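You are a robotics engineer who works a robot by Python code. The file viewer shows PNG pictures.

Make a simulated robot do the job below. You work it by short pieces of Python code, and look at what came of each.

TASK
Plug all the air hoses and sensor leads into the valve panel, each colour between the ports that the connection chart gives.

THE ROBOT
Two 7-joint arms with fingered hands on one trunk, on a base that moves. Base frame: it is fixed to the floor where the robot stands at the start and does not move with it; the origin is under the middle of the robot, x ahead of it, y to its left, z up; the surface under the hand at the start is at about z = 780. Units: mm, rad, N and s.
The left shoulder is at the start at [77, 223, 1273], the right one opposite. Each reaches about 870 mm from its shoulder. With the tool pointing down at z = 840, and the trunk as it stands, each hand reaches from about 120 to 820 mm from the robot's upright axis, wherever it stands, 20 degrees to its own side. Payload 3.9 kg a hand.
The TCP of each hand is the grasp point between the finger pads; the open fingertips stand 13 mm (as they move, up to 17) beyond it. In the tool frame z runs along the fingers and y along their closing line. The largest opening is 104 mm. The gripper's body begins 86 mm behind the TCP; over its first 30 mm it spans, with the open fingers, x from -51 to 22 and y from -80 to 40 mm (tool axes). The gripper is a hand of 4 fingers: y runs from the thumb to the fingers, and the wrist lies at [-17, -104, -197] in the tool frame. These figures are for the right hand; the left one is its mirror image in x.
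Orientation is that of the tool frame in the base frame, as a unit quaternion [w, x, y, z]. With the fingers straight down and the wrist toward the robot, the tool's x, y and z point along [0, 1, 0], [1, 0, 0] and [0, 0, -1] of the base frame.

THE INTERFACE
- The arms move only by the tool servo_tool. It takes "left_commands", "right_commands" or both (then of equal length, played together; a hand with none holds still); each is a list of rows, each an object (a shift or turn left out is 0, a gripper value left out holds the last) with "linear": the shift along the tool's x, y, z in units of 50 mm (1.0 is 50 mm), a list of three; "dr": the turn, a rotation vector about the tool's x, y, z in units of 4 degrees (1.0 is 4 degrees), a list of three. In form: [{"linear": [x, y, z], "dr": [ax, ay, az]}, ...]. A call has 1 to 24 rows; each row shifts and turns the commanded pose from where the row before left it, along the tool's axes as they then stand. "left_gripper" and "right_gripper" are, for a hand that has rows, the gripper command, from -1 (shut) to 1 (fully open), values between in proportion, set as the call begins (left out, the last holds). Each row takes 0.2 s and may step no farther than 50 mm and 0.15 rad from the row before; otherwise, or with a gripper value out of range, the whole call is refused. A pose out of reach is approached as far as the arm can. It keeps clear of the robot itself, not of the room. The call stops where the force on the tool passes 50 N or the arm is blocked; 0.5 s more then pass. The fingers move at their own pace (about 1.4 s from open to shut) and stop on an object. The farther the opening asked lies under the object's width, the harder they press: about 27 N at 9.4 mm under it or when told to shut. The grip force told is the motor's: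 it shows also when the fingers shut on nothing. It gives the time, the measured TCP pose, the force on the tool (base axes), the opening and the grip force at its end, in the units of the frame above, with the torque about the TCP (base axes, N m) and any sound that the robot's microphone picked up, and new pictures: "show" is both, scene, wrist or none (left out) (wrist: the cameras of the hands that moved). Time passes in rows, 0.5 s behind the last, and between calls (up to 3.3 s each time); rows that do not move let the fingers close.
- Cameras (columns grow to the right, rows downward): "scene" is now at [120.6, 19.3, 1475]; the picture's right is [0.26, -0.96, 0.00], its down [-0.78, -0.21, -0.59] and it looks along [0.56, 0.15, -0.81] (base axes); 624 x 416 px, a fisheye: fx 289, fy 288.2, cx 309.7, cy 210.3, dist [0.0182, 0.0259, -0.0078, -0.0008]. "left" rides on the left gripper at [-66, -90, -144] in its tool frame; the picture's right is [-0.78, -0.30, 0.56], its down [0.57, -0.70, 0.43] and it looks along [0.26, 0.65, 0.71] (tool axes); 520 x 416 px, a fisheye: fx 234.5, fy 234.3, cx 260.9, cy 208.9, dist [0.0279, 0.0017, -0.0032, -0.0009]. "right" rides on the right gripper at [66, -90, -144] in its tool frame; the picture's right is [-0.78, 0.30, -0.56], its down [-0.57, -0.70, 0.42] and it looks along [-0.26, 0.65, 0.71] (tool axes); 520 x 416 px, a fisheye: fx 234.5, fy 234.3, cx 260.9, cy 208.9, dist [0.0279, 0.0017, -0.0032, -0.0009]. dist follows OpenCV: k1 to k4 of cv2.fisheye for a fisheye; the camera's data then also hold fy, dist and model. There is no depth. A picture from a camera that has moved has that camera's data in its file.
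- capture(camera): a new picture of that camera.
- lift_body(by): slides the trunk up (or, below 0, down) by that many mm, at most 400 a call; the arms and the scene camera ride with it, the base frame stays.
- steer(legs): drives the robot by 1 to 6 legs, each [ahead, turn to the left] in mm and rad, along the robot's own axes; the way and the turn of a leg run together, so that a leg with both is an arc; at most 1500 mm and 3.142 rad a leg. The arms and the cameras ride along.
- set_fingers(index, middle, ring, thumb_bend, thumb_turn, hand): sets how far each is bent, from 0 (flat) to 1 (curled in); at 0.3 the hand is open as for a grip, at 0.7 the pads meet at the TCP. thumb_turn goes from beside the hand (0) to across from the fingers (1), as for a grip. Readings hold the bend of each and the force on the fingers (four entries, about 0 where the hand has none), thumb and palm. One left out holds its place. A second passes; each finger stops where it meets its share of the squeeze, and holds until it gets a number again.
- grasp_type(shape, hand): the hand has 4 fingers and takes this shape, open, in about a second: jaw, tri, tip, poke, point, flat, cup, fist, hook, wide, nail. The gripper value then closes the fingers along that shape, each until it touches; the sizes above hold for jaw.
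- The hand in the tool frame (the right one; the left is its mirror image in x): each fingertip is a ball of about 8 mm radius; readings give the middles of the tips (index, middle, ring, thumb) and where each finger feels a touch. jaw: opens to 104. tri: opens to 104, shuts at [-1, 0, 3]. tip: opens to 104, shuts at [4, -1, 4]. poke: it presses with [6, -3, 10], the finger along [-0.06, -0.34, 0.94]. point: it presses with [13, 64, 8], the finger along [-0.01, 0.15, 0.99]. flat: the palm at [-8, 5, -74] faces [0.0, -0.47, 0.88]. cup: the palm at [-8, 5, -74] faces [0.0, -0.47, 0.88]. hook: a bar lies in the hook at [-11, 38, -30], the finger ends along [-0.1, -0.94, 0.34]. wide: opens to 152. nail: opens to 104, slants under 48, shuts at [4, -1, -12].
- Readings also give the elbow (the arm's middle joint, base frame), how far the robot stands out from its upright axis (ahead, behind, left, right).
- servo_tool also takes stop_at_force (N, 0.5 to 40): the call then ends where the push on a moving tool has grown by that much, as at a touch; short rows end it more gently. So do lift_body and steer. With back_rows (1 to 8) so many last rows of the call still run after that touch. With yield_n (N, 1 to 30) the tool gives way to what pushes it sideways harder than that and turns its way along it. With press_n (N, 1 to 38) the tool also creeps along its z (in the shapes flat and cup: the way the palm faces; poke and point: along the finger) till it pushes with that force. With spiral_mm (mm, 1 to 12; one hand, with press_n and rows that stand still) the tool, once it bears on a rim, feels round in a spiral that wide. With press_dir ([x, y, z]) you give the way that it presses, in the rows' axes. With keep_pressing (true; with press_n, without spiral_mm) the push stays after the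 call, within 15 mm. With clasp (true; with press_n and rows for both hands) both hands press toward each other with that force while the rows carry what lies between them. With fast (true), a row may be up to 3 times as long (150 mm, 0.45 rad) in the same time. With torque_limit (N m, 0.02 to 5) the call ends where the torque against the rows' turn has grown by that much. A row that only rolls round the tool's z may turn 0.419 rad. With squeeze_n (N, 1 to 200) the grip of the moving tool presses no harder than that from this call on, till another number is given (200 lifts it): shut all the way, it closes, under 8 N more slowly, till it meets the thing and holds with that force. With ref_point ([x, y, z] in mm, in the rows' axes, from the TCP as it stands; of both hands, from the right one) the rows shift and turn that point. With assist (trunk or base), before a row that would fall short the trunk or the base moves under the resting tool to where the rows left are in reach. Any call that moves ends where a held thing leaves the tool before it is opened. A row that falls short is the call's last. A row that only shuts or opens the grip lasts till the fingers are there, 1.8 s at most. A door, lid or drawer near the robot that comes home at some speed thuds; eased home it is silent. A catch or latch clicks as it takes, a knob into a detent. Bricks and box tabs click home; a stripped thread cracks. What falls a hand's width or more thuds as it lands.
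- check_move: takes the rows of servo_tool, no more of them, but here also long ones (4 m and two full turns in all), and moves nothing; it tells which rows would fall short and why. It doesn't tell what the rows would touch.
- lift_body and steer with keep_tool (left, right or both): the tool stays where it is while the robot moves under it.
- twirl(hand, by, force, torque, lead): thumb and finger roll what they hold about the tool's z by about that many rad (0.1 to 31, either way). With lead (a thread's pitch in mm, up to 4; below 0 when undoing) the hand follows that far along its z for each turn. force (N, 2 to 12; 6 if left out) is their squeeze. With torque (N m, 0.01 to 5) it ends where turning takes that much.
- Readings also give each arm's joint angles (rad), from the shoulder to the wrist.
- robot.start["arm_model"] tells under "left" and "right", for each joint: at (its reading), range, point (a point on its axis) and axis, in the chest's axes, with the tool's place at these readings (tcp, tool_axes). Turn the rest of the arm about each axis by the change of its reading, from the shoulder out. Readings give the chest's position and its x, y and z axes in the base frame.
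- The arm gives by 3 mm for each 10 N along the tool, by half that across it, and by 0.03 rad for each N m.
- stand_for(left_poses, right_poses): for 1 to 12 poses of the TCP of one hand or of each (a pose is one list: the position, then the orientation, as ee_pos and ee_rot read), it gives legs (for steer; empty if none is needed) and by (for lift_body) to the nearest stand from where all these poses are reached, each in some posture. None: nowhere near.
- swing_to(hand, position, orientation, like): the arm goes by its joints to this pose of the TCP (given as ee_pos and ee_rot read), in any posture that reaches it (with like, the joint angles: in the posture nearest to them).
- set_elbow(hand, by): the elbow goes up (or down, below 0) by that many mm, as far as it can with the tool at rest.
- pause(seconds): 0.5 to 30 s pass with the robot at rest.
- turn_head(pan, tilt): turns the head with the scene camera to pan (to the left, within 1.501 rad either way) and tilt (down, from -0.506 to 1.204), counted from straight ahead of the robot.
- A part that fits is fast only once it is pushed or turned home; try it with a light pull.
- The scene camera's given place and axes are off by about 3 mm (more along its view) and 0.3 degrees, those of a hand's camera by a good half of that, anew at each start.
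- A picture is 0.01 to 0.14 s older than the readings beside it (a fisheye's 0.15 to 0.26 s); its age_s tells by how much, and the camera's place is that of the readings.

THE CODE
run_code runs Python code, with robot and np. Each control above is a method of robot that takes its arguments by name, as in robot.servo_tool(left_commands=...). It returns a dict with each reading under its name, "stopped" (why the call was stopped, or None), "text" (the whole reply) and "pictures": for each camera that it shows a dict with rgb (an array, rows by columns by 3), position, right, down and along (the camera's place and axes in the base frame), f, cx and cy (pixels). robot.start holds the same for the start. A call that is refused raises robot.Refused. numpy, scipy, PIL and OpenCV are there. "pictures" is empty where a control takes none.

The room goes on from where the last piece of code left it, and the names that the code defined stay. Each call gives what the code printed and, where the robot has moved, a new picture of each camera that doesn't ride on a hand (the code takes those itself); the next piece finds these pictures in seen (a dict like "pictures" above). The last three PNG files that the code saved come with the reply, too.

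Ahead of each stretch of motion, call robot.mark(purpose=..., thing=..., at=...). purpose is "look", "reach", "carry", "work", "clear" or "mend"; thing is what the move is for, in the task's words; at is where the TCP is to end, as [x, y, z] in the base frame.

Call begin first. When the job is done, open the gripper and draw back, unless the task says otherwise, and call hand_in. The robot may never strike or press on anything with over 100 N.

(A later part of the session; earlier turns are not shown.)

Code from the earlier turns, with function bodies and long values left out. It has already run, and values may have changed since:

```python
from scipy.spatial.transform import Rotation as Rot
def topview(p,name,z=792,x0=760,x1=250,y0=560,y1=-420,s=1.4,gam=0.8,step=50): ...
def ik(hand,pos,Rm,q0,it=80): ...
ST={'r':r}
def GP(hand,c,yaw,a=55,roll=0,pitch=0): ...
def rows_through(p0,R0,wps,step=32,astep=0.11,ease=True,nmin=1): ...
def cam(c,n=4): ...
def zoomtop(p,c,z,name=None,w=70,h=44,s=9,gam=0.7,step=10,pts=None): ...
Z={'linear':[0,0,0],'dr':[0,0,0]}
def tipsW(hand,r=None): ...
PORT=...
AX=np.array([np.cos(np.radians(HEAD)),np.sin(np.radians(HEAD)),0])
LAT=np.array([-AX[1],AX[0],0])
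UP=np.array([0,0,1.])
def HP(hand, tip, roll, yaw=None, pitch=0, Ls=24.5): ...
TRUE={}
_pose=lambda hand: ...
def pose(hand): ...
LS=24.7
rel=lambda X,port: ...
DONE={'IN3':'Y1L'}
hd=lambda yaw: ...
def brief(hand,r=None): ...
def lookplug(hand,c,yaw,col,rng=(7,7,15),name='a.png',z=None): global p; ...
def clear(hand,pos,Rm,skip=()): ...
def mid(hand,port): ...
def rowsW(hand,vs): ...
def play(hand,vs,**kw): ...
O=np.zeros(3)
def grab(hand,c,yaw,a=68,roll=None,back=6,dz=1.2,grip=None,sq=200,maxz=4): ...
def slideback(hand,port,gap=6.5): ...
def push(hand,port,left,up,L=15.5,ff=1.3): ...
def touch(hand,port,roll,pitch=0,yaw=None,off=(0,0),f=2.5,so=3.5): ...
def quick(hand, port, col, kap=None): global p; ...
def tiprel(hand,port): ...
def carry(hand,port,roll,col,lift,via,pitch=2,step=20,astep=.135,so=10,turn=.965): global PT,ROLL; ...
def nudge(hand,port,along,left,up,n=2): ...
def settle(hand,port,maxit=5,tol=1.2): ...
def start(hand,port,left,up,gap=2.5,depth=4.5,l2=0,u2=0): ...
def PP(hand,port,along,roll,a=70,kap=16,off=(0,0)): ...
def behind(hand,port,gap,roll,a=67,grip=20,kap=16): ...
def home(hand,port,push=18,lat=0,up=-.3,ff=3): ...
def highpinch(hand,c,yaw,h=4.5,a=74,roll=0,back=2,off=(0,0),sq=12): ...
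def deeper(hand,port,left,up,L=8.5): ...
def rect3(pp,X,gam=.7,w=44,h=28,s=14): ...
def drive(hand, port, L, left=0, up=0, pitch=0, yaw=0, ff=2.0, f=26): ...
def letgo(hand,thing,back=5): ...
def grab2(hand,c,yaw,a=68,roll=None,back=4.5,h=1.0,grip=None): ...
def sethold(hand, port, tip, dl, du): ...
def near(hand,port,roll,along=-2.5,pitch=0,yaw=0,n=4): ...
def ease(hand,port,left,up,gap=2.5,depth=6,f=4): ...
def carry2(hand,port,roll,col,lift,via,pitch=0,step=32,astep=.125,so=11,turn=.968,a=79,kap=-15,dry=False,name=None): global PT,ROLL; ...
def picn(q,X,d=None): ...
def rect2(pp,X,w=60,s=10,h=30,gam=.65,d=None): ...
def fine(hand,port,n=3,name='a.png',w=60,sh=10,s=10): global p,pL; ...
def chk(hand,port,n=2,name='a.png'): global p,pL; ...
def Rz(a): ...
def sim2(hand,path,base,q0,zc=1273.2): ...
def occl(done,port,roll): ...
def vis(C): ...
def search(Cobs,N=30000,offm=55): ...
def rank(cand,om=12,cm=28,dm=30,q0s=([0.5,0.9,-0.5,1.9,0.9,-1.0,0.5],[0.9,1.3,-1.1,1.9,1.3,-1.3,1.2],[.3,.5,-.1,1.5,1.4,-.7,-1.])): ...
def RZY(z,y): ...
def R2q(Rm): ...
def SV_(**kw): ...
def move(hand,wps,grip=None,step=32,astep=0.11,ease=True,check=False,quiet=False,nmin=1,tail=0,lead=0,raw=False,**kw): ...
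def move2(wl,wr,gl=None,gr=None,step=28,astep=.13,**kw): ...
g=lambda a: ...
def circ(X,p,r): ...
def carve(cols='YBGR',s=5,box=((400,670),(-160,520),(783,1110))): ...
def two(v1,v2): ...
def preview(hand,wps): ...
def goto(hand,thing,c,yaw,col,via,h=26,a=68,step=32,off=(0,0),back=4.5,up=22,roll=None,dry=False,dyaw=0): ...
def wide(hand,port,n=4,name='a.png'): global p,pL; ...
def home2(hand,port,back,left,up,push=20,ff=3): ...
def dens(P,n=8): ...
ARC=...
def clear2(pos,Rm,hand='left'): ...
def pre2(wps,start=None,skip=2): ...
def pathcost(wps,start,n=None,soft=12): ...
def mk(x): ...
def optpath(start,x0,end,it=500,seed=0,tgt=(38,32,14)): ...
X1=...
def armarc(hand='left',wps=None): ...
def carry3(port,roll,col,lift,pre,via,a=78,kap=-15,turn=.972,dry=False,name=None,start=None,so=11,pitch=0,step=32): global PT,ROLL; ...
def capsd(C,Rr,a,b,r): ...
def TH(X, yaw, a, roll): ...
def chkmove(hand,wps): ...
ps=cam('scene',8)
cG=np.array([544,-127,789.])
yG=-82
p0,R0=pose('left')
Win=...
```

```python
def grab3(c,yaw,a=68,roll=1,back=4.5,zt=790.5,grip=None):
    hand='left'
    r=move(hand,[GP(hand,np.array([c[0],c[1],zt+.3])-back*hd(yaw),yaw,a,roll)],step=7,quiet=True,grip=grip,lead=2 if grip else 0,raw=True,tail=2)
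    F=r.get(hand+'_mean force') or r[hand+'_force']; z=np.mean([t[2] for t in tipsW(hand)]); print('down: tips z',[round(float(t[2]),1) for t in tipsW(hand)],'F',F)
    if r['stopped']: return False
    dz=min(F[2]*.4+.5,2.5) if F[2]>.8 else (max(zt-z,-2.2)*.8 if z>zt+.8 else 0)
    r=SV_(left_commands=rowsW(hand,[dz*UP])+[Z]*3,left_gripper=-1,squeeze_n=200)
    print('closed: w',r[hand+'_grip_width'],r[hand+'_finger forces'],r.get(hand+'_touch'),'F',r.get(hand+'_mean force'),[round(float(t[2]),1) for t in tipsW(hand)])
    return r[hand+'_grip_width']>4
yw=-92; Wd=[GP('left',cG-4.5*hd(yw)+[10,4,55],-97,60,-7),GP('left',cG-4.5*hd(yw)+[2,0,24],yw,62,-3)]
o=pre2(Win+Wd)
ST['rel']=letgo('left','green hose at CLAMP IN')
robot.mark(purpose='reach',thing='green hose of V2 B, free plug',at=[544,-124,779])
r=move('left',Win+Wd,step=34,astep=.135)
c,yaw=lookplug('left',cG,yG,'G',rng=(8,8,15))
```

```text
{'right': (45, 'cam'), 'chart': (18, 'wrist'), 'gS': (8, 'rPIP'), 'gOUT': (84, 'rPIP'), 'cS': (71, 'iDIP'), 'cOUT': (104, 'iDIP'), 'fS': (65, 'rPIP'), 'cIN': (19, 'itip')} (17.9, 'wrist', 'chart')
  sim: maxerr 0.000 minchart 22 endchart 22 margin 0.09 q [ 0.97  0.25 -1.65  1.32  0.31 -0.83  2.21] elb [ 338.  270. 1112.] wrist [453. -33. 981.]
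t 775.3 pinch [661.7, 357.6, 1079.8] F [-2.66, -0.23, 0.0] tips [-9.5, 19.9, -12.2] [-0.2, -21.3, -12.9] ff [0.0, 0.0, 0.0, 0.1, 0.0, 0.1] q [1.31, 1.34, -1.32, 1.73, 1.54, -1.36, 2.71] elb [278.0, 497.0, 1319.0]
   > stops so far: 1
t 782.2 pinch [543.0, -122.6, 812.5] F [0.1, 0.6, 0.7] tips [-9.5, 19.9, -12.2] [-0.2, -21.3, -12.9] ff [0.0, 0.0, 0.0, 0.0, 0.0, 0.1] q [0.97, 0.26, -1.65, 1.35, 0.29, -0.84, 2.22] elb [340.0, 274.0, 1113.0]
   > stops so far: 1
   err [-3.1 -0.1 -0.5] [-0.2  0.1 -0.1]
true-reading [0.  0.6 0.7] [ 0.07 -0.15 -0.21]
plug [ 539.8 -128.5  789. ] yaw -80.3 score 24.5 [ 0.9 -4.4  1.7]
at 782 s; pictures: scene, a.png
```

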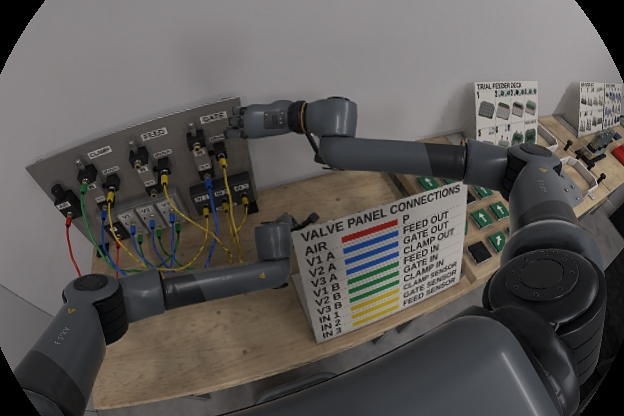

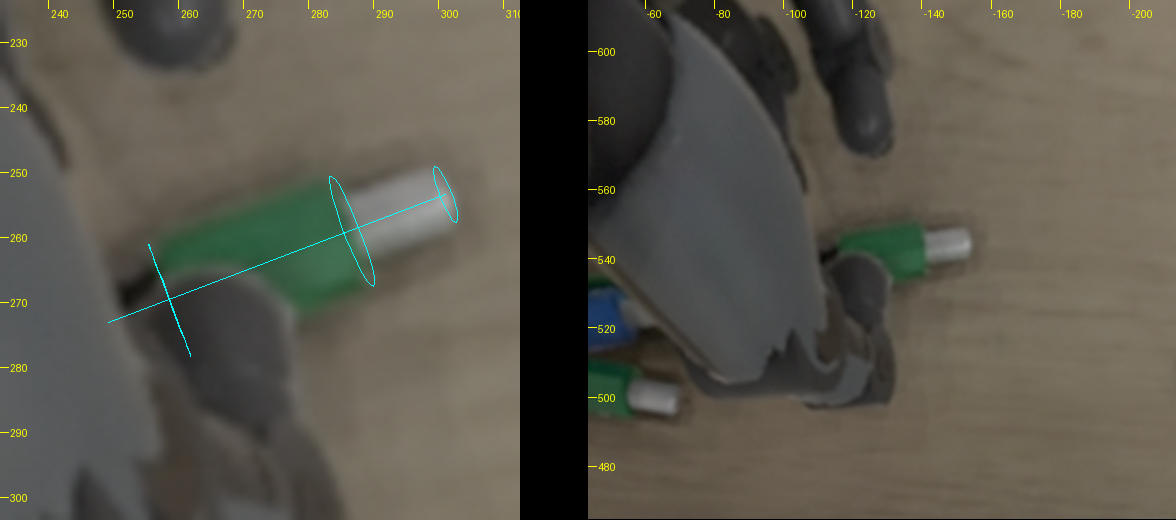

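```python
cg=np.array([540.4,-128.2,789.])
pre=[[530,-100,835,-98,56,-4],[498,-71,855,-103,50,-1],[441,-25,859,-112,54,3],[420,42,885,-100,62,-8],[432,100,985,-82,66,-24]]
via=[(-135,28,2,-42,-34),(-52,3,3,-6,-38)]
st=GP('left',cg+[2,8,24],-91,63,-2)
path=carry3('gIN',-38,'G',(0,0,24),pre,via,a=75,kap=-18,dry=True,start=st)
print(clear2(*HP('left',PORT['gIN']+13*AX,-38,Ls=LS)),clear2(*PP('left','gIN',-22,-38,a=67,kap=18)))
print(clear2(*GP('left',cg-4.5*hd(-91)+[0,0,2],-91,63,-2)))
```

```text
{'right': (45, 'tIP'), 'chart': (23, 'cam'), 'gS': (-7, 'palm2'), 'gOUT': (43, 'rMCP'), 'cS': (87, 'rMCP'), 'cOUT': (161, 'rMCP'), 'fS': (29, 'rMCP'), 'cIN': (157, 'rMCP')} (22.6, 'cam', 'chart')
  sim: maxerr 0.000 minchart 20 endchart 250 margin 0.03 q [ 1.41  0.96 -1.42  1.94  1.18 -1.2   2.85] elb [ 355.  419. 1299.] wrist [ 539.  121. 1256.]
[(14.1, 'iDIP', 'gcyl'), (38.6, 'iPIP', 'fsens'), (42.0, 'iPIP', 'fS')]
{'right': (46, 'tIP'), 'chart': (245, 'flange'), 'gS': (60, 'ttip'), 'gOUT': (77, 'iDIP'), 'cS': (156, 'rMCP'), 'cOUT': (228, 'rMCP'), 'fS': (44, 'rPIP'), 'cIN': (200, 'rMCP')} {'right': (49, 'tIP'), 'chart': (232, 'rDIP'), 'gS': (63, 'itip'), 'gOUT': (76, 'iDIP'), 'cS': (181, 'iPIP'), 'cOUT': (246, 'iPIP'), 'fS': (52, 'iPIP'), 'cIN': (218, 'iMCP')}
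{'right': (110, 'cam'), 'chart': (18, 'wrist'), 'gS': (40, 'wrist'), 'gOUT': (106, 'flange'), 'cS': (177, 'flange'), 'cOUT': (277, 'wrist'), 'fS': (89, 'flange'), 'cIN': (346, 'wrist')}
at 782 s; pictures: none, as the robot has not moved
```

```python
def qtraj(wps,start=None,every=4,pr=True):
    r=ST['r']; q=np.array(r['left_joint angles']); _,pp=rows_through(*(start or pose('left')),wps,20,.1); cp=np.array(r['chest position']); Rb=np.array(r['chest axes']).T
    for k,(pos,Rm) in enumerate(pp):
        q,e,P=ik('left',Rb.T@(pos-cp),Rb.T@Rm,q)
        if pr and (k%every==0 or k==len(pp)-1): print(pos.round(),'%.3f'%e,q.round(2),(P[3]@Rb.T+cp).round())
    return q,e
for roll in (-30,-38,-50):
    via=[(-135,28,2,-42,roll+4),(-52,3,3,-6,roll)]
    path=carry3('gIN',roll,'G',(0,0,24),pre,via,a=75,kap=-18,dry=True,start=st)
    if roll==-38: qtraj(path,st)
    print(roll,qtraj(path+[HP('left',PORT['gIN']+13*AX,roll,Ls=LS),PP('left','gIN',-38,roll,a=67,kap=18)],st,pr=False))
    chkmove('left',[st]+path+[HP('left',PORT['gIN']+13*AX,roll,Ls=LS),PP('left','gIN',-38,roll,a=67,kap=18)])
```

```text
{'right': (44, 'tIP'), 'chart': (23, 'cam'), 'gS': (-7, 'palm2'), 'gOUT': (43, 'rMCP'), 'cS': (87, 'rMCP'), 'cOUT': (161, 'rMCP'), 'fS': (29, 'rMCP'), 'cIN': (163, 'rMCP')} (22.6, 'cam', 'chart')
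  sim: maxerr 0.008 minchart 20 endchart 239 margin 0.03 q [ 1.43  0.89 -1.42  1.91  1.16 -1.35  2.83] elb [ 365.  401. 1299.] wrist [ 538.   96. 1261.]
[(15.0, 'iDIP', 'gcyl'), (42.5, 'iPIP', 'fsens'), (45.1, 'rPIP', 'fSplug')]
-30 (array([ 1.02577441,  0.35088006, -0.77440961,  1.58383334,  0.77718987,
       -1.97713   ,  2.97197   ]), np.float64(0.13414621399152454))
every row is in reach
{'right': (45, 'tIP'), 'chart': (23, 'cam'), 'gS': (-7, 'palm2'), 'gOUT': (43, 'rMCP'), 'cS': (87, 'rMCP'), 'cOUT': (161, 'rMCP'), 'fS': (29, 'rMCP'), 'cIN': (157, 'rMCP')} (22.6, 'cam', 'chart')
  sim: maxerr 0.000 minchart 20 endchart 250 margin 0.03 q [ 1.41  0.96 -1.42  1.94  1.18 -1.2   2.85] elb [ 355.  419. 1299.] wrist [ 539.  121. 1256.]
[(14.1, 'iDIP', 'gcyl'), (38.6, 'iPIP', 'fsens'), (42.0, 'iPIP', 'fS')]
[ 541. -117.  805.] 0.000 [ 0.96  0.3  -1.65  1.4   0.27 -0.85  2.23] [ 343.  285. 1112.]
[497. -74. 842.] 0.000 [ 0.86  0.61 -1.6   1.71  0.1  -0.59  2.22] [ 320.  378. 1119.]
[439. -24. 847.] 0.000 [ 0.82  0.82 -1.67  1.94 -0.06 -0.58  2.16] [ 297.  431. 1136.]
[419.  45. 875.] 0.000 [ 0.94  1.   -1.72  2.23  0.24 -0.89  2.17] [ 298.  464. 1190.]
[424.  89. 943.] 0.000 [ 1.13  1.2  -1.64  2.43  0.72 -1.01  2.16] [ 291.  488. 1258.]
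[ 448.  109. 1013.] 0.000 [ 1.27  1.34 -1.5   2.47  1.11 -1.04  2.14] [ 275.  501. 1307.]
[ 513.  117. 1063.] 0.000 [ 1.35  1.36 -1.4   2.32  1.35 -1.    2.07] [ 274.  499. 1326.]
[ 558.   93. 1065.] 0.000 [ 1.36  1.21 -1.41  2.23  1.22 -1.09  2.53] [ 308.  473. 1314.]
[ 615.   69. 1064.] 0.000 [ 1.4   1.   -1.42  2.02  1.17 -1.2   2.85] [ 347.  430. 1302.]
[ 635.   67. 1062.] 0.000 [ 1.41  0.96 -1.42  1.94  1.18 -1.2   2.85] [ 355.  419. 1299.]
-38 (array([ 0.94296609,  0.33599444, -0.66175777,  1.62929095,  0.76226287,
       -1.97713   ,  2.97197   ]), np.float64(0.07105338865010731))
every row is in reach
{'right': (49, 'tIP'), 'chart': (23, 'cam'), 'gS': (-7, 'palm2'), 'gOUT': (43, 'rMCP'), 'cS': (87, 'rMCP'), 'cOUT': (161, 'rMCP'), 'fS': (29, 'rMCP'), 'cIN': (152, 'rMCP')} (22.6, 'cam', 'chart')
  sim: maxerr 0.000 minchart 20 endchart 264 margin 0.05 q [ 1.36  1.04 -1.42  1.98  1.22 -0.97  2.85] elb [ 338.  442. 1297.] wrist [ 539.  157. 1243.]
[(13.0, 'iDIP', 'gcyl'), (35.9, 'iPIP', 'fsens'), (38.3, 'iPIP', 'fS')]
-50 (array([ 0.83813501,  0.32553804, -0.52571887,  1.69254076,  0.79404911,
       -1.94206087,  2.97197   ]), np.float64(9.126073348330624e-05))
every row is in reach
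at 782 s; pictures: scene
```

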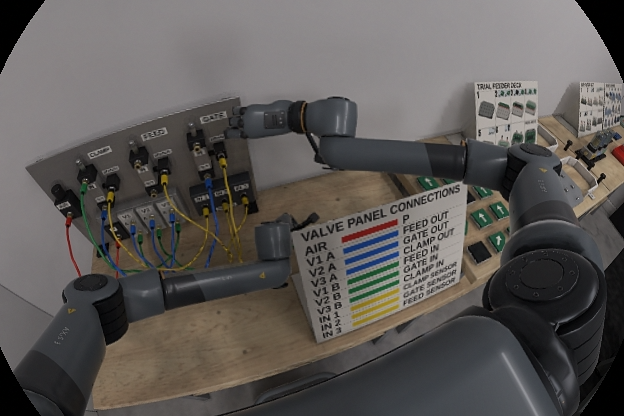

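```python
ok=grab3(cg,-91,a=63,roll=-1.5,back=4)
via=[(-135,28,2,-42,-44),(-52,3,3,-6,-50)]
if ok: print(carry3('gIN',-50,'G',(2,8,24),pre,via,a=75,kap=-18,turn=.972,name='GATE IN',step=30,so=12))
```

```text
down: tips z [790.4, 792.1] F [-0.05, 0.02, 0.2]
closed: w 6.0 [24.8, 0.0, 0.0, 0.0, 25.0, 0.0] [[-6.2, 3.4, -12.6], None, None, [0.7, -8.4, -13.2]] F [0.08, 0.05, 0.17] [791.3, 790.7]
t 788.8 pinch [541.6, -114.7, 815.2] F [0.03, -0.03, -0.32] tips [-8.7, 9.2, -9.6] [-10.4, -16.2, -13.0] ff [25.1, 0.0, 0.1, 0.0, 25.4, 0.1] q [0.96, 0.28, -1.65, 1.39, 0.25, -0.89, 2.25] elb [340.0, 277.0, 1108.0]
   > left_touch: [[-9.0, 4.7, -8.2], -, -, [-7.3, -10.9, -10.9]]
   > stops so far: 1
t 794.7 pinch [634.5, 70.2, 1072.8] F [-0.5, 0.0, -0.8] tips [-7.4, 7.9, -11.3] [-11.7, -16.1, -13.2] ff [22.2, 0.1, 0.0, 0.1, 25.3, 0.0] q [1.31, 1.03, -1.38, 1.97, 1.18, -0.98, 2.85] elb [337.0, 441.0, 1295.0]
   > left_touch: [[-8.2, 4.2, -7.9], -, -, [-10.3, -11.1, -7.8]]
   > stops so far: 1
   err [-0.3 -2.4 -1. ] [ 0.   0.1 -0.2]
true-reading [-1.7  1.2  0.9] [-0.01  0.02  0.17]
tip rel. mouth: along -13.9 left -1.2 up -0.1 | yaw -0.0 pitch -0.1
pic up = left 0.95 up -0.31
pic up = left 0.02 up 1.00
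F [-0.5, 0.0, -0.8] mid [-40.2  -2.8  -1.3]
True
at 796 s; pictures: scene, a.png
```

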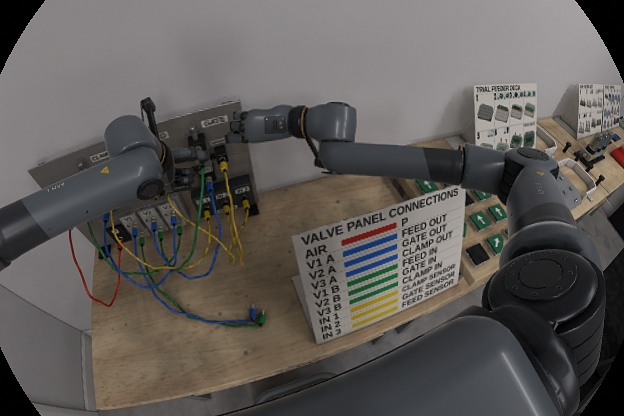

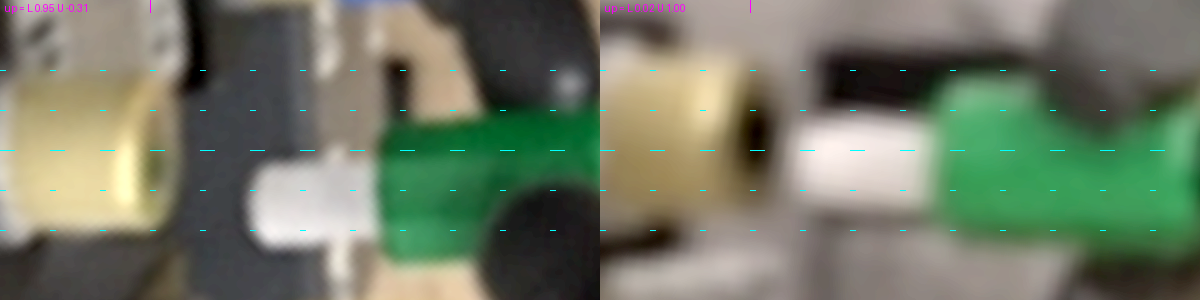

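```python
l,u=two(-5.2,-3.0); sl,su=two(-5,3.7); print(l,u,sl,su)
sethold('left','gIN',(-10.3,l,u),sl,su)
near('left','gIN',-50,along=-3.6,pitch=0,n=3)
```

```text
-6.416943600797302 -2.8853149531975544 -4.025588175598802 3.7728451569784447
hold c [-14.3  -0.8  -5.8] a 74.0 kappa -12.3
[(20.5, 'iDIP', 'gcyl'), (38.6, 'iPIP', 'fSplug'), (39.9, 'iPIP', 'fsens')]
true-reading [-1.9  0.7  0.9] [-0.2   0.16  0.13]
tip rel. mouth: along -4.4 left 0.4 up 0.8 | yaw 0.2 pitch -0.0
pic up = left 0.95 up -0.32
pic up = left 0.02 up 1.00
F [-0.4, 0.1, -0.1] mid [-33.8   1.2   5. ]
at 801 s; pictures: scene, a.png
```

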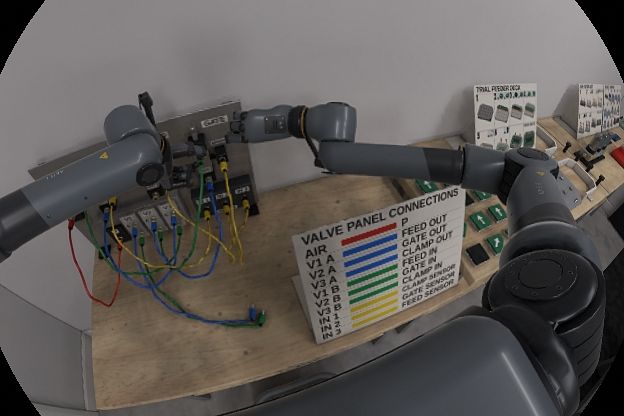

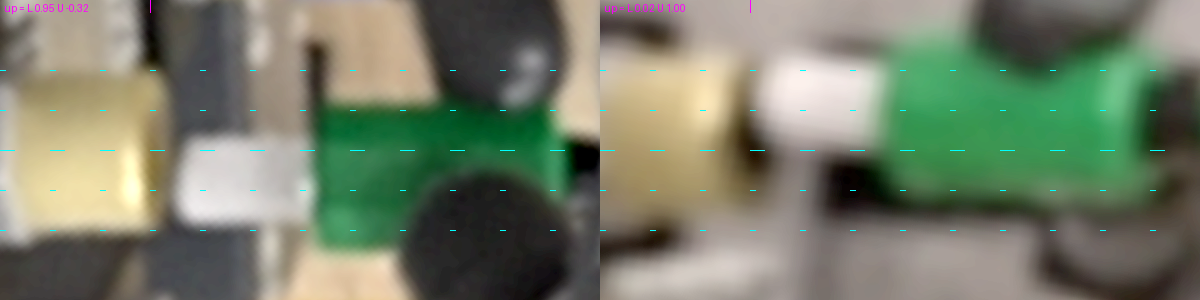

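```python
fine('left','gIN',n=3)
```

```text
true-reading [-1.7  1.2  0.5] [-0.16  0.08  0.02]
tip rel. mouth: along -4.1 left 0.8 up 0.5 | yaw 0.1 pitch 0.1
pic up = left 0.95 up -0.33
pic up = left 0.02 up 1.00
F [-0.4, 0.1, -0.1] mid [-33.8   1.2   5. ]
at 801 s; pictures: a.png
```

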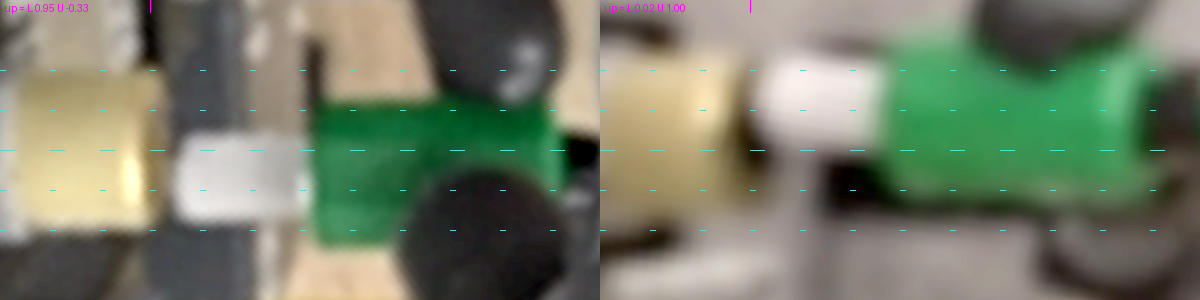

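```python
l,u=two(-2.7,3.2); sl,su=two(-1,3.5)
sethold('left','gIN',(-3.2,l,u),sl,su)
near('left','gIN',-50,along=-2.6,pitch=0.5,n=3)
```

```text
hold c [-15.4  -3.3  -4.2] a 76.1 kappa -9.5
[(23.1, 'iDIP', 'gcyl'), (35.9, 'iPIP', 'fSplug'), (38.0, 'iPIP', 'fS')]
true-reading [-0.8 -0.4  0.3] [0.03 0.04 0.33]
tip rel. mouth: along -2.4 left -0.1 up 0.5 | yaw 0.3 pitch 0.6
pic up = left -0.94 up 0.34
pic up = left 0.02 up 1.00
F [0.4, 0.3, -0.2] mid [-33.7   4.3   4.1]
at 802 s; pictures: scene, a.png
```

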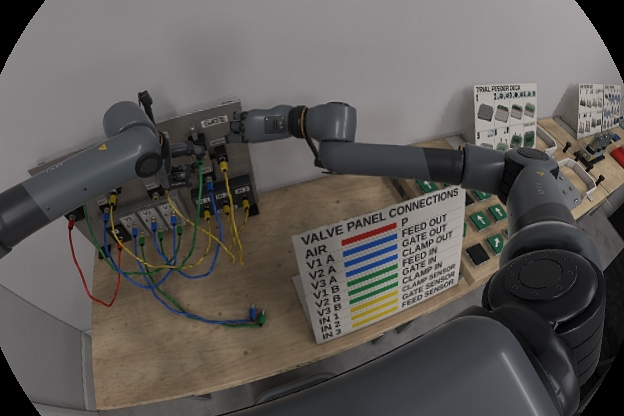

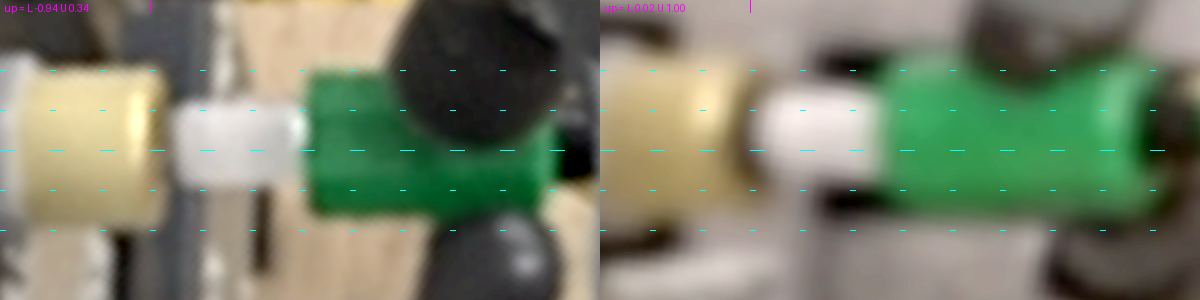

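```python
r=ease('left','gIN',0.3,-0.3,gap=2.2,depth=4.5,f=4)
```

```text
t 803.7 pinch [645.5, 78.1, 1078.2] F [-2.2, -0.4, 0.0] tips [-7.4, 6.6, -12.6] [-12.5, -16.5, -10.9] ff [23.3, 0.1, 0.1, 0.0, 25.9, 0.0] q [1.34, 0.98, -1.35, 1.87, 1.35, -1.08, 2.82] elb [346.0, 432.0, 1295.0]
   > left_touch: [[-9.5, 0.8, -9.2], -, -, [-10.4, -12.2, -6.7]]
   > stops so far: 1
true-reading [-1.5  0.4 -0.2] [-0.2   0.01  0.  ]
tip rel. mouth: along 2.1 left 0.8 up -0.0 | yaw 0.0 pitch 0.7
pic up = left -0.94 up 0.35
pic up = left 0.02 up 1.00
F [-2.2, -0.4, 0.0] mid [-28.5   4.8   4.1]
at 804 s; pictures: scene, a.png
```

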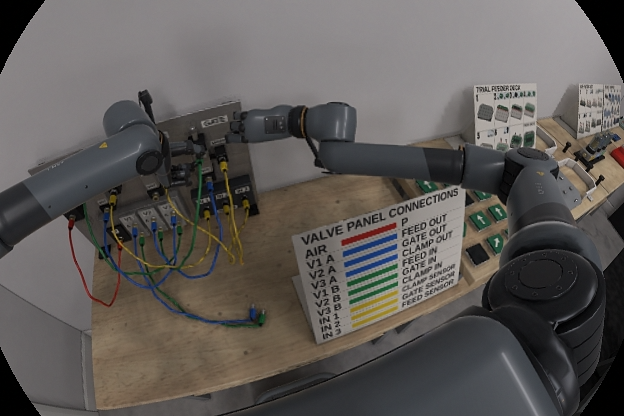

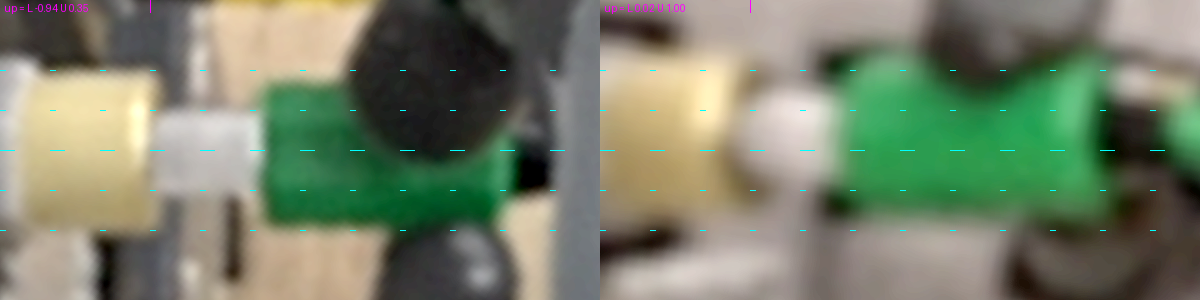

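```python
r=drive('left','gIN',17.5,left=-0.4,up=-0.3,ff=1.5)
```

```text
t 805.0 pinch [655.8, 75.8, 1080.0] F [0.4, -1.2, 2.9] tips [-7.0, -6.0, -23.7] [-12.4, -12.8, -12.1] ff [0.1, 0.0, 0.0, 0.0, 0.0, 0.1] q [1.35, 0.96, -1.34, 1.84, 1.36, -1.08, 2.8] elb [349.0, 421.0, 1295.0]
   > stops so far: 1
   > stopped in row 5 (left hand): the held thing left the tool; the commanded pose is now the measured one
   err [-5.7 -0.8  1.2] [ 0.1 -0.1  0. ]
t 805.0 pinch [655.8, 75.8, 1080.0] F [0.4, -1.2, 2.9] tips [-7.0, -6.0, -23.7] [-12.4, -12.8, -12.1] ff [0.1, 0.0, 0.0, 0.0, 0.0, 0.1] q [1.35, 0.96, -1.34, 1.84, 1.36, -1.08, 2.8] elb [349.0, 421.0, 1295.0]
   > stops so far: 1
   > stopped in row 5 (left hand): the held thing left the tool; the commanded pose is now the measured one
true-reading [-1.7  0.1  0.2] [-0.13 -0.1   0.13]
pic up = left 0.94 up -0.33
pic up = left 0.02 up 1.00
mid [-20.7   4.6  12.8]
at 805 s; pictures: scene, a.png
```

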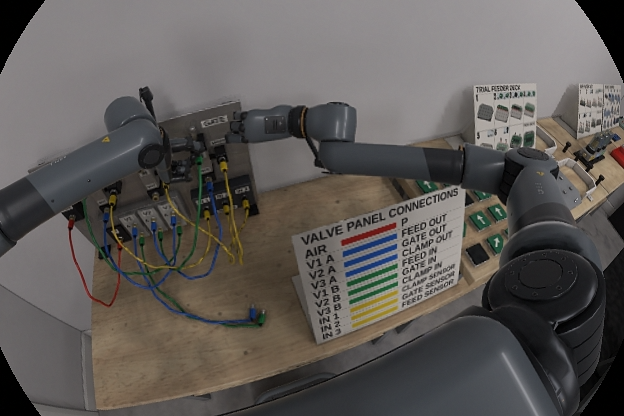

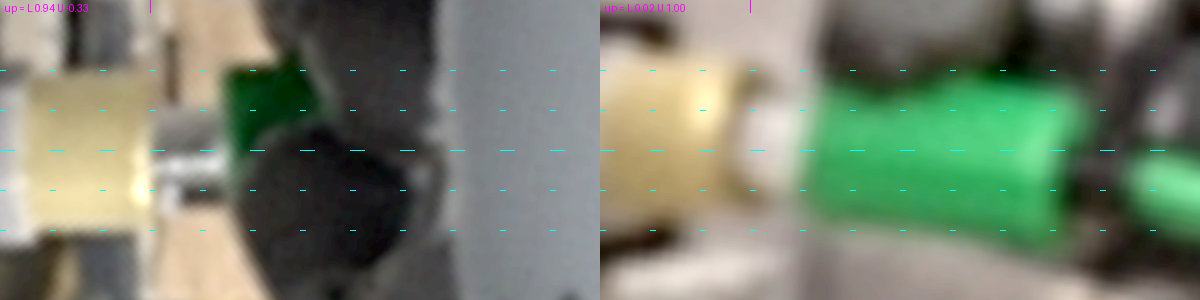

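```python
T1=PP('left','gIN',-31,-50,a=70,kap=2,off=(9,9.5))
T=PP('left','gIN',-(7.5+23.6+8),-52,a=67,kap=14,off=(0,-1.5))
qtraj([T1,T,PP('left','gIN',-24,-52,a=67,kap=14)],every=1)
move('left',[T1,T,PP('left','gIN',-24,-52,a=67,kap=14)],check=True,step=10,ease=False)
print(clear2(*T))
```

```text
[ 652.   69. 1072.] 0.000 [ 1.35  0.97 -1.34  1.85  1.36 -1.09  2.84] [ 349.  425. 1299.]
[ 650.   71. 1075.] 0.000 [ 1.35  0.97 -1.33  1.85  1.37 -1.12  2.9 ] [ 350.  424. 1302.]
[ 648.   72. 1076.] 0.005 [ 1.34  0.96 -1.31  1.85  1.38 -1.17  2.97] [ 351.  422. 1299.]
[ 645.   71. 1075.] 0.030 [ 1.11  0.84 -1.01  1.83  1.24 -1.41  2.97] [ 349.  413. 1235.]
[ 641.   67. 1069.] 0.002 [ 0.89  0.6  -0.73  1.79  1.01 -1.67  2.97] [ 339.  374. 1158.]
[ 639.   63. 1065.] 0.000 [ 0.82  0.45 -0.6   1.75  0.88 -1.8   2.97] [ 332.  340. 1125.]
[ 647.   63. 1066.] 0.000 [ 0.84  0.44 -0.6   1.72  0.88 -1.79  2.96] [ 336.  337. 1129.]
[ 654.   63. 1067.] 0.000 [ 0.85  0.43 -0.6   1.69  0.89 -1.78  2.95] [ 339.  334. 1133.]
6 every row is in reach
{'right': (53, 'tIP'), 'chart': (220, 'rDIP'), 'gS': (59, 'itip'), 'gOUT': (68, 'iDIP'), 'cS': (165, 'iMCP'), 'cOUT': (236, 'iMCP'), 'fS': (45, 'iPIP'), 'cIN': (209, 'iMCP')}
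at 805 s; pictures: scene
```

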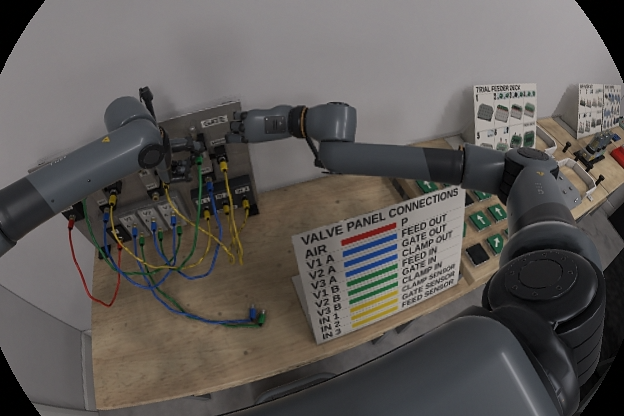

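```python
robot.mark(purpose='mend',thing='green hose plug at GATE IN',at=T[0].round().tolist())
T1=PP('left','gIN',-33,-50,a=70,kap=-3,off=(9,10))
r=move('left',[T1],grip=22,lead=1,step=8,astep=.08,ease=False,raw=True,squeeze_n=200)
r=robot.set_elbow(hand='left',by=-165); ST['r']=r; brief('left')
r=move('left',[T],step=7,astep=.09,ease=False,raw=True,tail=1); chk('left','gIN',n=3)
print([rel(t,'gIN') for t in tipsW('left')])
```

```text
t 806.5 pinch [647.8, 81.9, 1086.2] F [0.4, -0.7, 0.1] tips [-8.1, 18.1, -12.3] [-0.1, -20.6, -12.1] ff [0.0, 0.1, 0.0, 0.1, 0.0, 0.0] q [1.35, 0.98, -1.33, 1.89, 1.33, -1.13, 2.99] elb [346.0, 426.0, 1297.0]
   > stops so far: 1
   err [ 2.2  0.8 -0.5] [ 0.1 -0.1 -0.5]
t 808.0 pinch [647.7, 82.4, 1085.9] F [-0.2, 0.0, -0.2] tips [-8.1, 18.1, -12.3] [-0.1, -20.6, -12.1] ff [0.0, 0.0, 0.0, 0.0, 0.1, 0.0] q [0.81, 0.57, -0.65, 1.83, 0.88, -1.65, 2.75] elb [325.0, 374.0, 1135.0]
   > stops so far: 1
t 809.3 pinch [637.4, 73.2, 1074.0] F [0.3, 0.4, 0.1] tips [-8.1, 18.1, -12.3] [-0.1, -20.6, -12.1] ff [0.0, 0.0, 0.1, 0.0, 0.0, 0.1] q [0.83, 0.48, -0.63, 1.76, 0.91, -1.78, 3.0] elb [331.0, 348.0, 1129.0]
   > stops so far: 1
   err [-1.4  0.9 -1.2] [ 0.  -0.5  0.2]
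true-reading [-0.3 -1.4 -0.4] [-0.19  0.08  0.09]
pic up = left -0.92 up 0.39
pic up = left 0.02 up 1.00
mid [-41.8   1.5  -4.2]
[array([-42.5,  14.9, -18.6]), array([-41.1, -12. ,  10.3])]
at 809 s; pictures: scene, a.png
```

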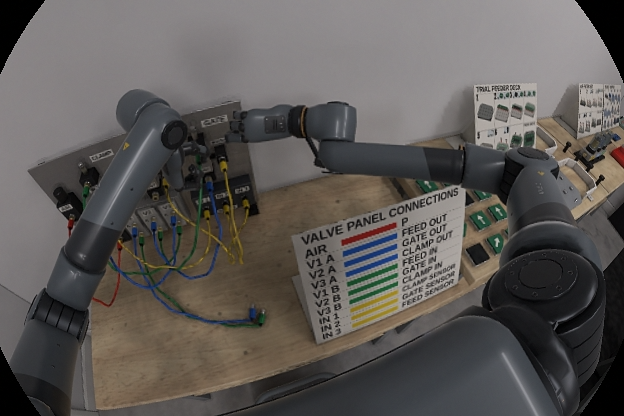

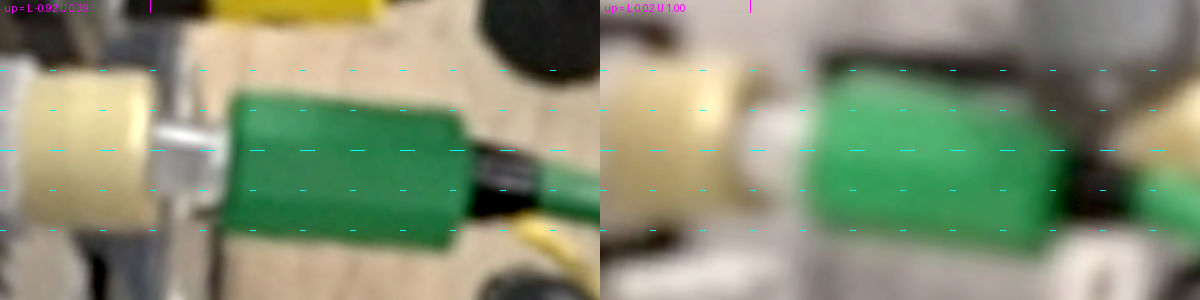

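```python
robot.mark(purpose='work',thing='green hose plug into GATE IN',at=(PORT['gIN']-25*AX).round().tolist())
r=play('left',[1.5*AX-.8*UP,O,O,1.5*AX+2.4*UP-.7*LAT,2*AX+2.4*UP-.7*LAT,3*AX,O],left_gripper=-1,squeeze_n=200); chk('left','gIN')
```

```text
t 811.2 pinch [643.1, 70.0, 1077.0] F [-5.6, 2.2, -3.5] tips [-7.7, 9.9, -10.9] [0.4, -7.2, -13.8] ff [18.2, 0.1, 0.0, 0.1, 8.8, 0.0] q [0.86, 0.47, -0.63, 1.73, 0.92, -1.78, 2.99] elb [339.0, 344.0, 1133.0]
   > left_touch: [[-10.4, 4.4, -6.7], -, -, [-3.0, -2.1, -12.9]]
   > stops so far: 1
true-reading [-1.3 -0.3  0.5] [-0.16  0.17  0.01]
pic up = left -0.93 up 0.37
pic up = left 0.02 up 1.00
mid [-37.   -0.1  -3.1]
at 811 s; pictures: scene, a.png
```

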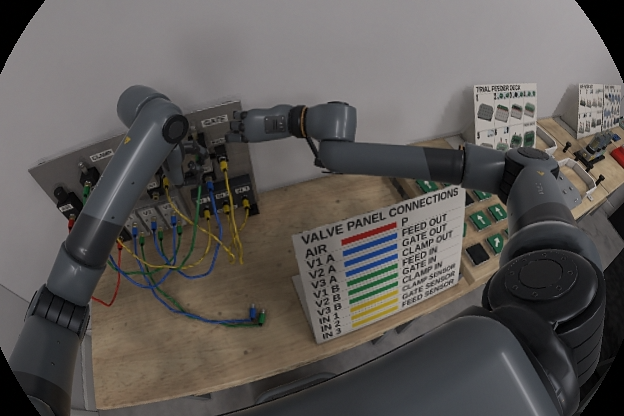

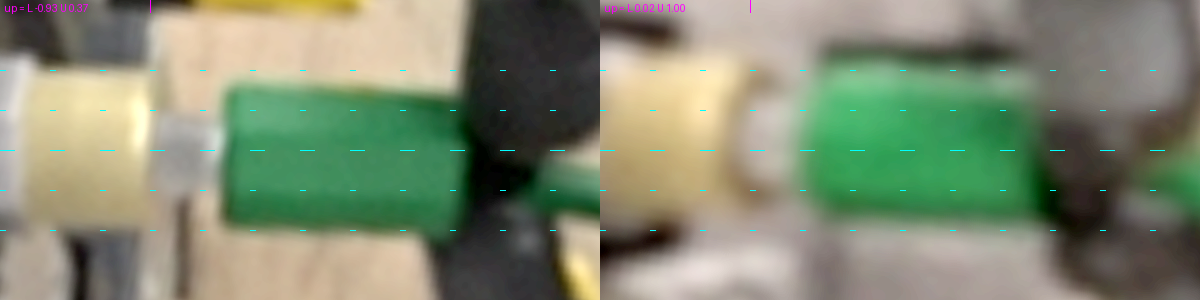

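```python
r=play('left',[2*AX+.9*UP-.9*LAT,3.5*AX+.6*UP-.6*LAT,3.5*AX,3.5*AX,3*AX,O],stop_at_force=24); chk('left','gIN')
```

```text
t 813.0 pinch [645.7, 68.8, 1076.5] F [-9.5, 1.8, -0.2] tips [-7.6, 10.2, -11.6] [1.3, -6.5, -16.6] ff [28.6, 0.0, 0.1, 0.0, 15.9, 0.1] q [0.87, 0.45, -0.63, 1.69, 0.93, -1.78, 2.99] elb [341.0, 338.0, 1136.0]
   > left_touch: [[-9.7, 6.9, -10.7], -, -, [-2.0, -0.7, -14.9]]
   > stops so far: 1
   > stopped in row 6 (left hand): the force on the tool changed by as much as was asked; the commanded pose now li
true-reading [-0.4  0.8 -0.7] [-0.11  0.04  0.13]
pic up = left -0.93 up 0.37
pic up = left 0.02 up 1.00
mid [-35.8  -0.1  -2.8]
at 813 s; pictures: scene, a.png
```

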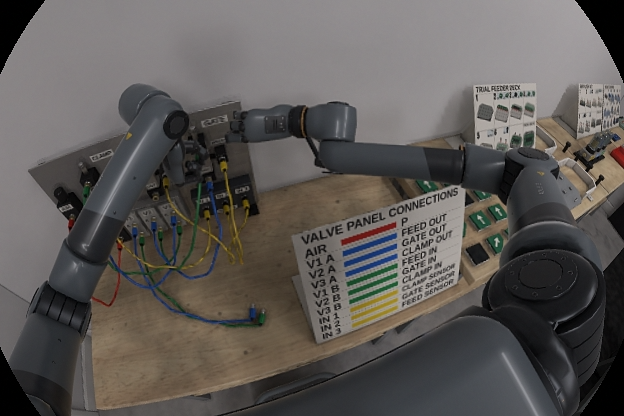

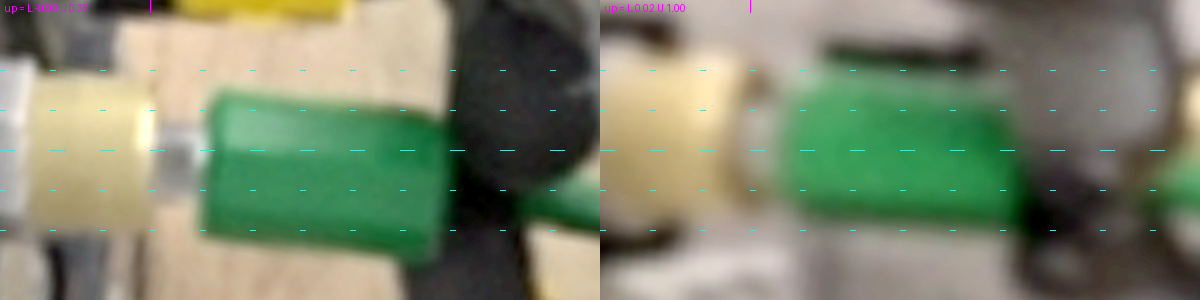

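```python
r=play('left',[1.7*UP-1.4*LAT-.5*AX,1.7*UP-1.4*LAT,O]); chk('left','gIN')
```

```text
t 814.1 pinch [646.2, 68.2, 1077.3] F [-10.0, 4.4, -4.3] tips [-7.6, 10.2, -11.6] [0.2, -4.8, -16.1] ff [31.7, 0.0, 0.0, 0.0, 13.2, 0.0] q [0.88, 0.44, -0.63, 1.69, 0.93, -1.79, 2.99] elb [344.0, 334.0, 1138.0]
   > left_touch: [[-10.2, 5.8, -9.7], -, -, [-2.3, 0.3, -15.0]]
   > stops so far: 1
true-reading [-1.5  0.8 -0.4] [-0.13  0.16  0.05]
pic up = left -0.93 up 0.37
pic up = left 0.02 up 1.00
mid [-34.8  -0.   -2.8]
at 814 s; pictures: scene, a.png
```

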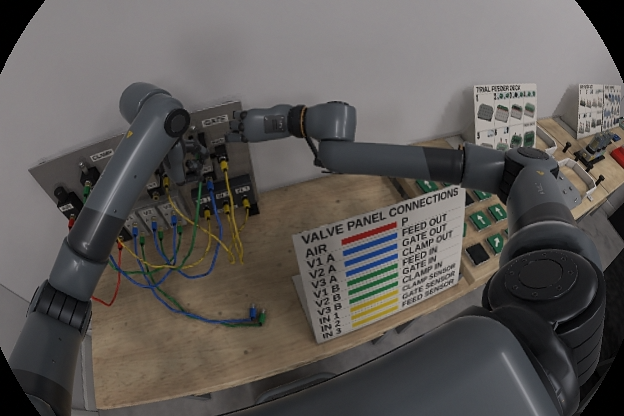

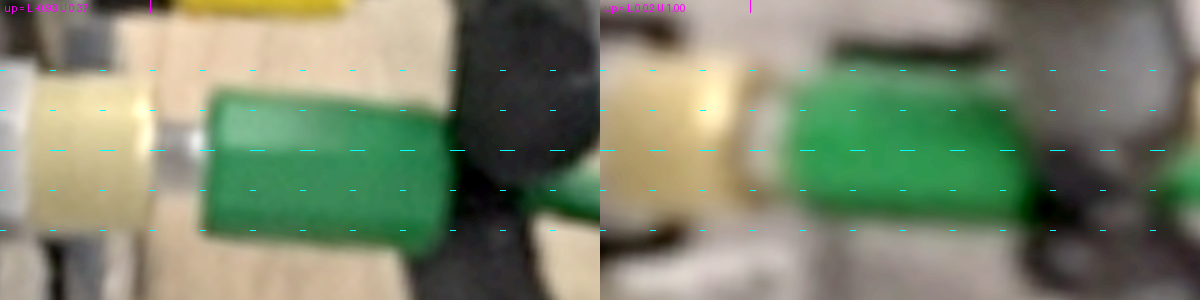

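```python
def turned(dk,droll,shift=(0,0,0)):
    p0,R0=_pose('left'); X=np.mean(tipsW('left'),0)
    Q=Rot.from_rotvec(AX*np.radians(droll)).as_matrix()@Rot.from_rotvec(R0[:,2]*np.radians(dk)).as_matrix()
    return X+Q@(p0-X)+shift[0]*AX+shift[1]*LAT+shift[2]*UP,Q@R0
ft=np.array(ST['r']['left_fingertips'])
for dk,dr in [(8,0),(-8,0),(-8,-6),(-10,-8),(-12,-10)]:
    T=turned(dk,dr); print(dk,dr,[rel(T[0]+T[1]@ft[k],'gIN') for k in (0,3)],qtraj([T],pr=False),clear('left',T[0]+10*AX,T[1],skip=['gIN'])[:2])
print([rel(t,'gIN') for t in tipsW('left')])
```

```text
8 0 [array([-31.3,   4.8,  -9.2]), array([-38.3,  -4.9,   3.6])] (array([ 0.86881007,  0.48040555, -0.67524424,  1.74082585,  0.87380058,
       -1.75152507,  2.91509398]), np.float64(1.6548929220017724e-06)) [(17.7, 'tIP', 'gcyl'), (44.6, 'iPIP', 'fSplug')]
-8 0 [array([-33.5,   4.5, -10.1]), array([-36.2,  -4.6,   4.5])] (array([ 0.8288126 ,  0.25028463, -0.43885968,  1.60480579,  0.79459494,
       -1.9414554 ,  2.97197   ]), np.float64(9.054102288722796e-05)) [(8.3, 'tIP', 'gcyl'), (43.0, 'tIP', 'plate')]
-8 -6 [array([-33.5,   3.7, -10.6]), array([-36.2,  -3.8,   5. ])] (array([ 0.79395453,  0.2801951 , -0.40740965,  1.63606152,  0.87155013,
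       -1.87829309,  2.97197   ]), np.float64(9.942709075186771e-05)) [(8.8, 'tIP', 'gcyl'), (43.0, 'tIP', 'plate')]
-10 -8 [array([-33.7,   3.4, -10.8]), array([-35.9,  -3.4,   5.2])] (array([ 0.77909161,  0.24958553, -0.35876966,  1.62585687,  0.87329044,
       -1.887146  ,  2.97197   ]), np.float64(9.43007125072175e-05)) [(7.8, 'tIP', 'gcyl'), (42.0, 'tIP', 'plate')]
-12 -10 [array([-34.,   3., -11.]), array([-35.7,  -3.1,   5.4])] (array([ 0.76631572,  0.218934  , -0.31045297,  1.61498604,  0.87579232,
       -1.89622326,  2.97197   ]), np.float64(9.860590882395438e-05)) [(6.8, 'tIP', 'gcyl'), (40.9, 'tIP', 'plate')]
[array([-32.4,   4.7,  -9.7]), array([-37.3,  -4.8,   4.1])]
at 814 s; pictures: none, as the robot has not moved
```

```python
TRUE.pop('left',None)
r=move('left',[turned(-10,-8,(-1,0,0))],step=3,astep=.04,ease=False,raw=True,tail=1); chk('left','gIN')
print([rel(t,'gIN') for t in tipsW('left')])
```

```text
t 816.1 pinch [647.1, 69.2, 1078.3] F [-6.8, 1.9, -1.4] tips [-7.7, 9.4, -12.3] [0.7, -4.9, -15.9] ff [24.8, 0.0, 0.0, 0.0, 15.0, 0.0] q [0.81, 0.34, -0.43, 1.64, 0.98, -1.83, 3.01] elb [334.0, 317.0, 1110.0]
   > left_touch: [[-8.8, 4.6, -10.4], -, -, [-1.8, -1.2, -13.6]]
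   > stops so far: 1
   err [1.1 0.1 0.8] [ 0.  -0.1 -0.7]
true-reading [-1.1  1.1  0.3] [ 0.08 -0.03 -0.12]
pic up = left -0.82 up 0.57
pic up = left 0.02 up 1.00
mid [-34.6   0.   -1.5]
[array([-33.3,   3.8,  -8.9]), array([-36. ,  -3.7,   6. ])]
at 816 s; pictures: scene, a.png
```

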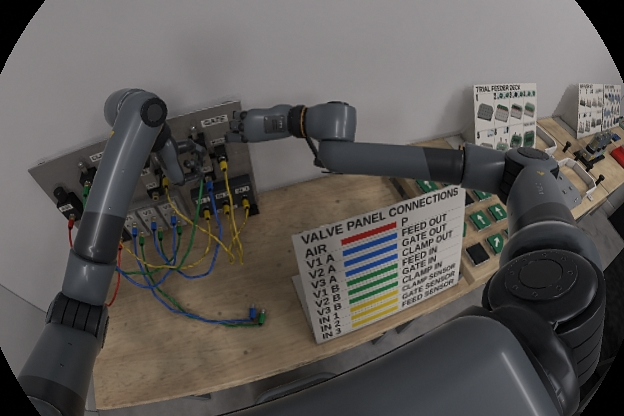

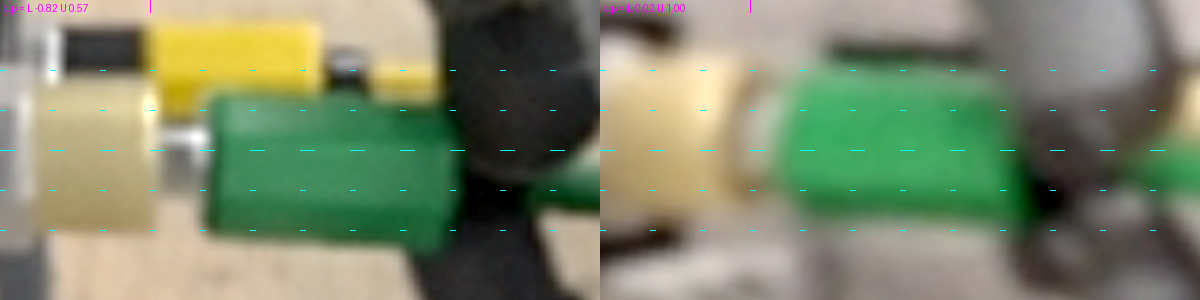

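```python
r=play('left',[1.4*UP-.9*LAT,2.5*AX+.9*UP-.6*LAT,3*AX+.6*UP-.4*LAT,3*AX+.4*UP,2.5*AX,O]); chk('left','gIN')
```

```text
t 817.4 pinch [653.0, 65.9, 1079.9] F [-20.4, 3.7, -6.0] tips [-7.4, 10.6, -12.0] [0.7, -4.9, -15.9] ff [34.4, 0.0, 0.0, 0.0, 13.8, 0.0] q [0.83, 0.33, -0.43, 1.59, 0.98, -1.82, 3.0] elb [337.0, 314.0, 1120.0]
   > left_touch: [[-8.9, 6.1, -10.8], -, -, [-2.6, -1.0, -14.4]]
   > heard: snap
   > stops so far: 1
true-reading [-1.9  1.8  0.5] [ 0.06 -0.2  -0.21]
pic up = left -0.83 up 0.55
pic up = left 0.02 up 1.00
mid [-29.   -3.1  -0.4]
at 817 s; pictures: scene, a.png
```

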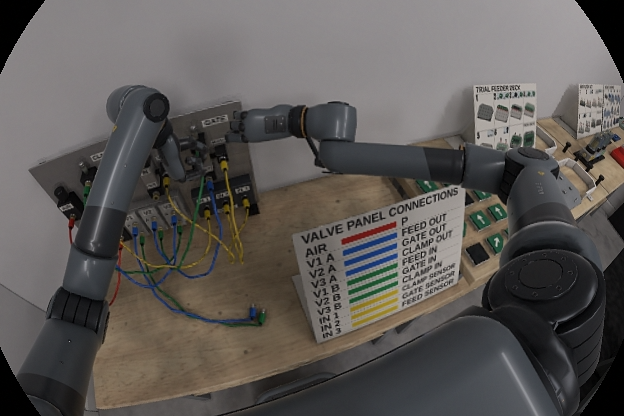

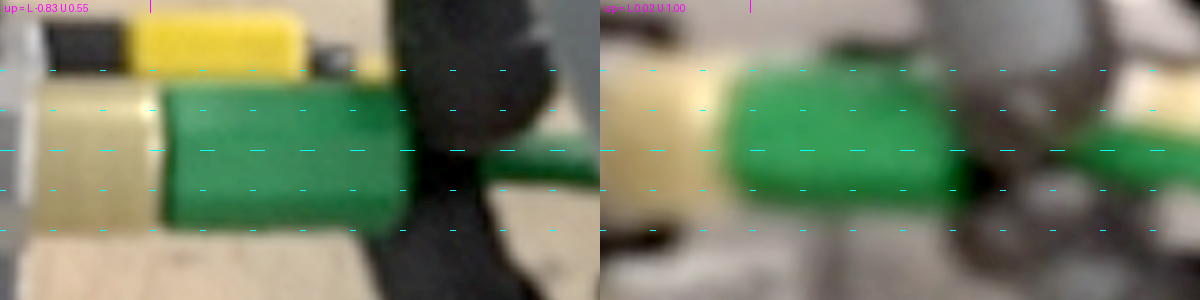

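```python
DONE['gIN']='G2R'
ps=cam('scene',8)
topview(ps,'t.png',z=787,x0=700,x1=300,y0=420,y1=-40,s=2.4,step=20)
zoomtop(ps,[395,50],789,w=110,h=100,s=7,step=10).save('a.png')
```

```text
at 817 s; pictures: t.png, a.png
```

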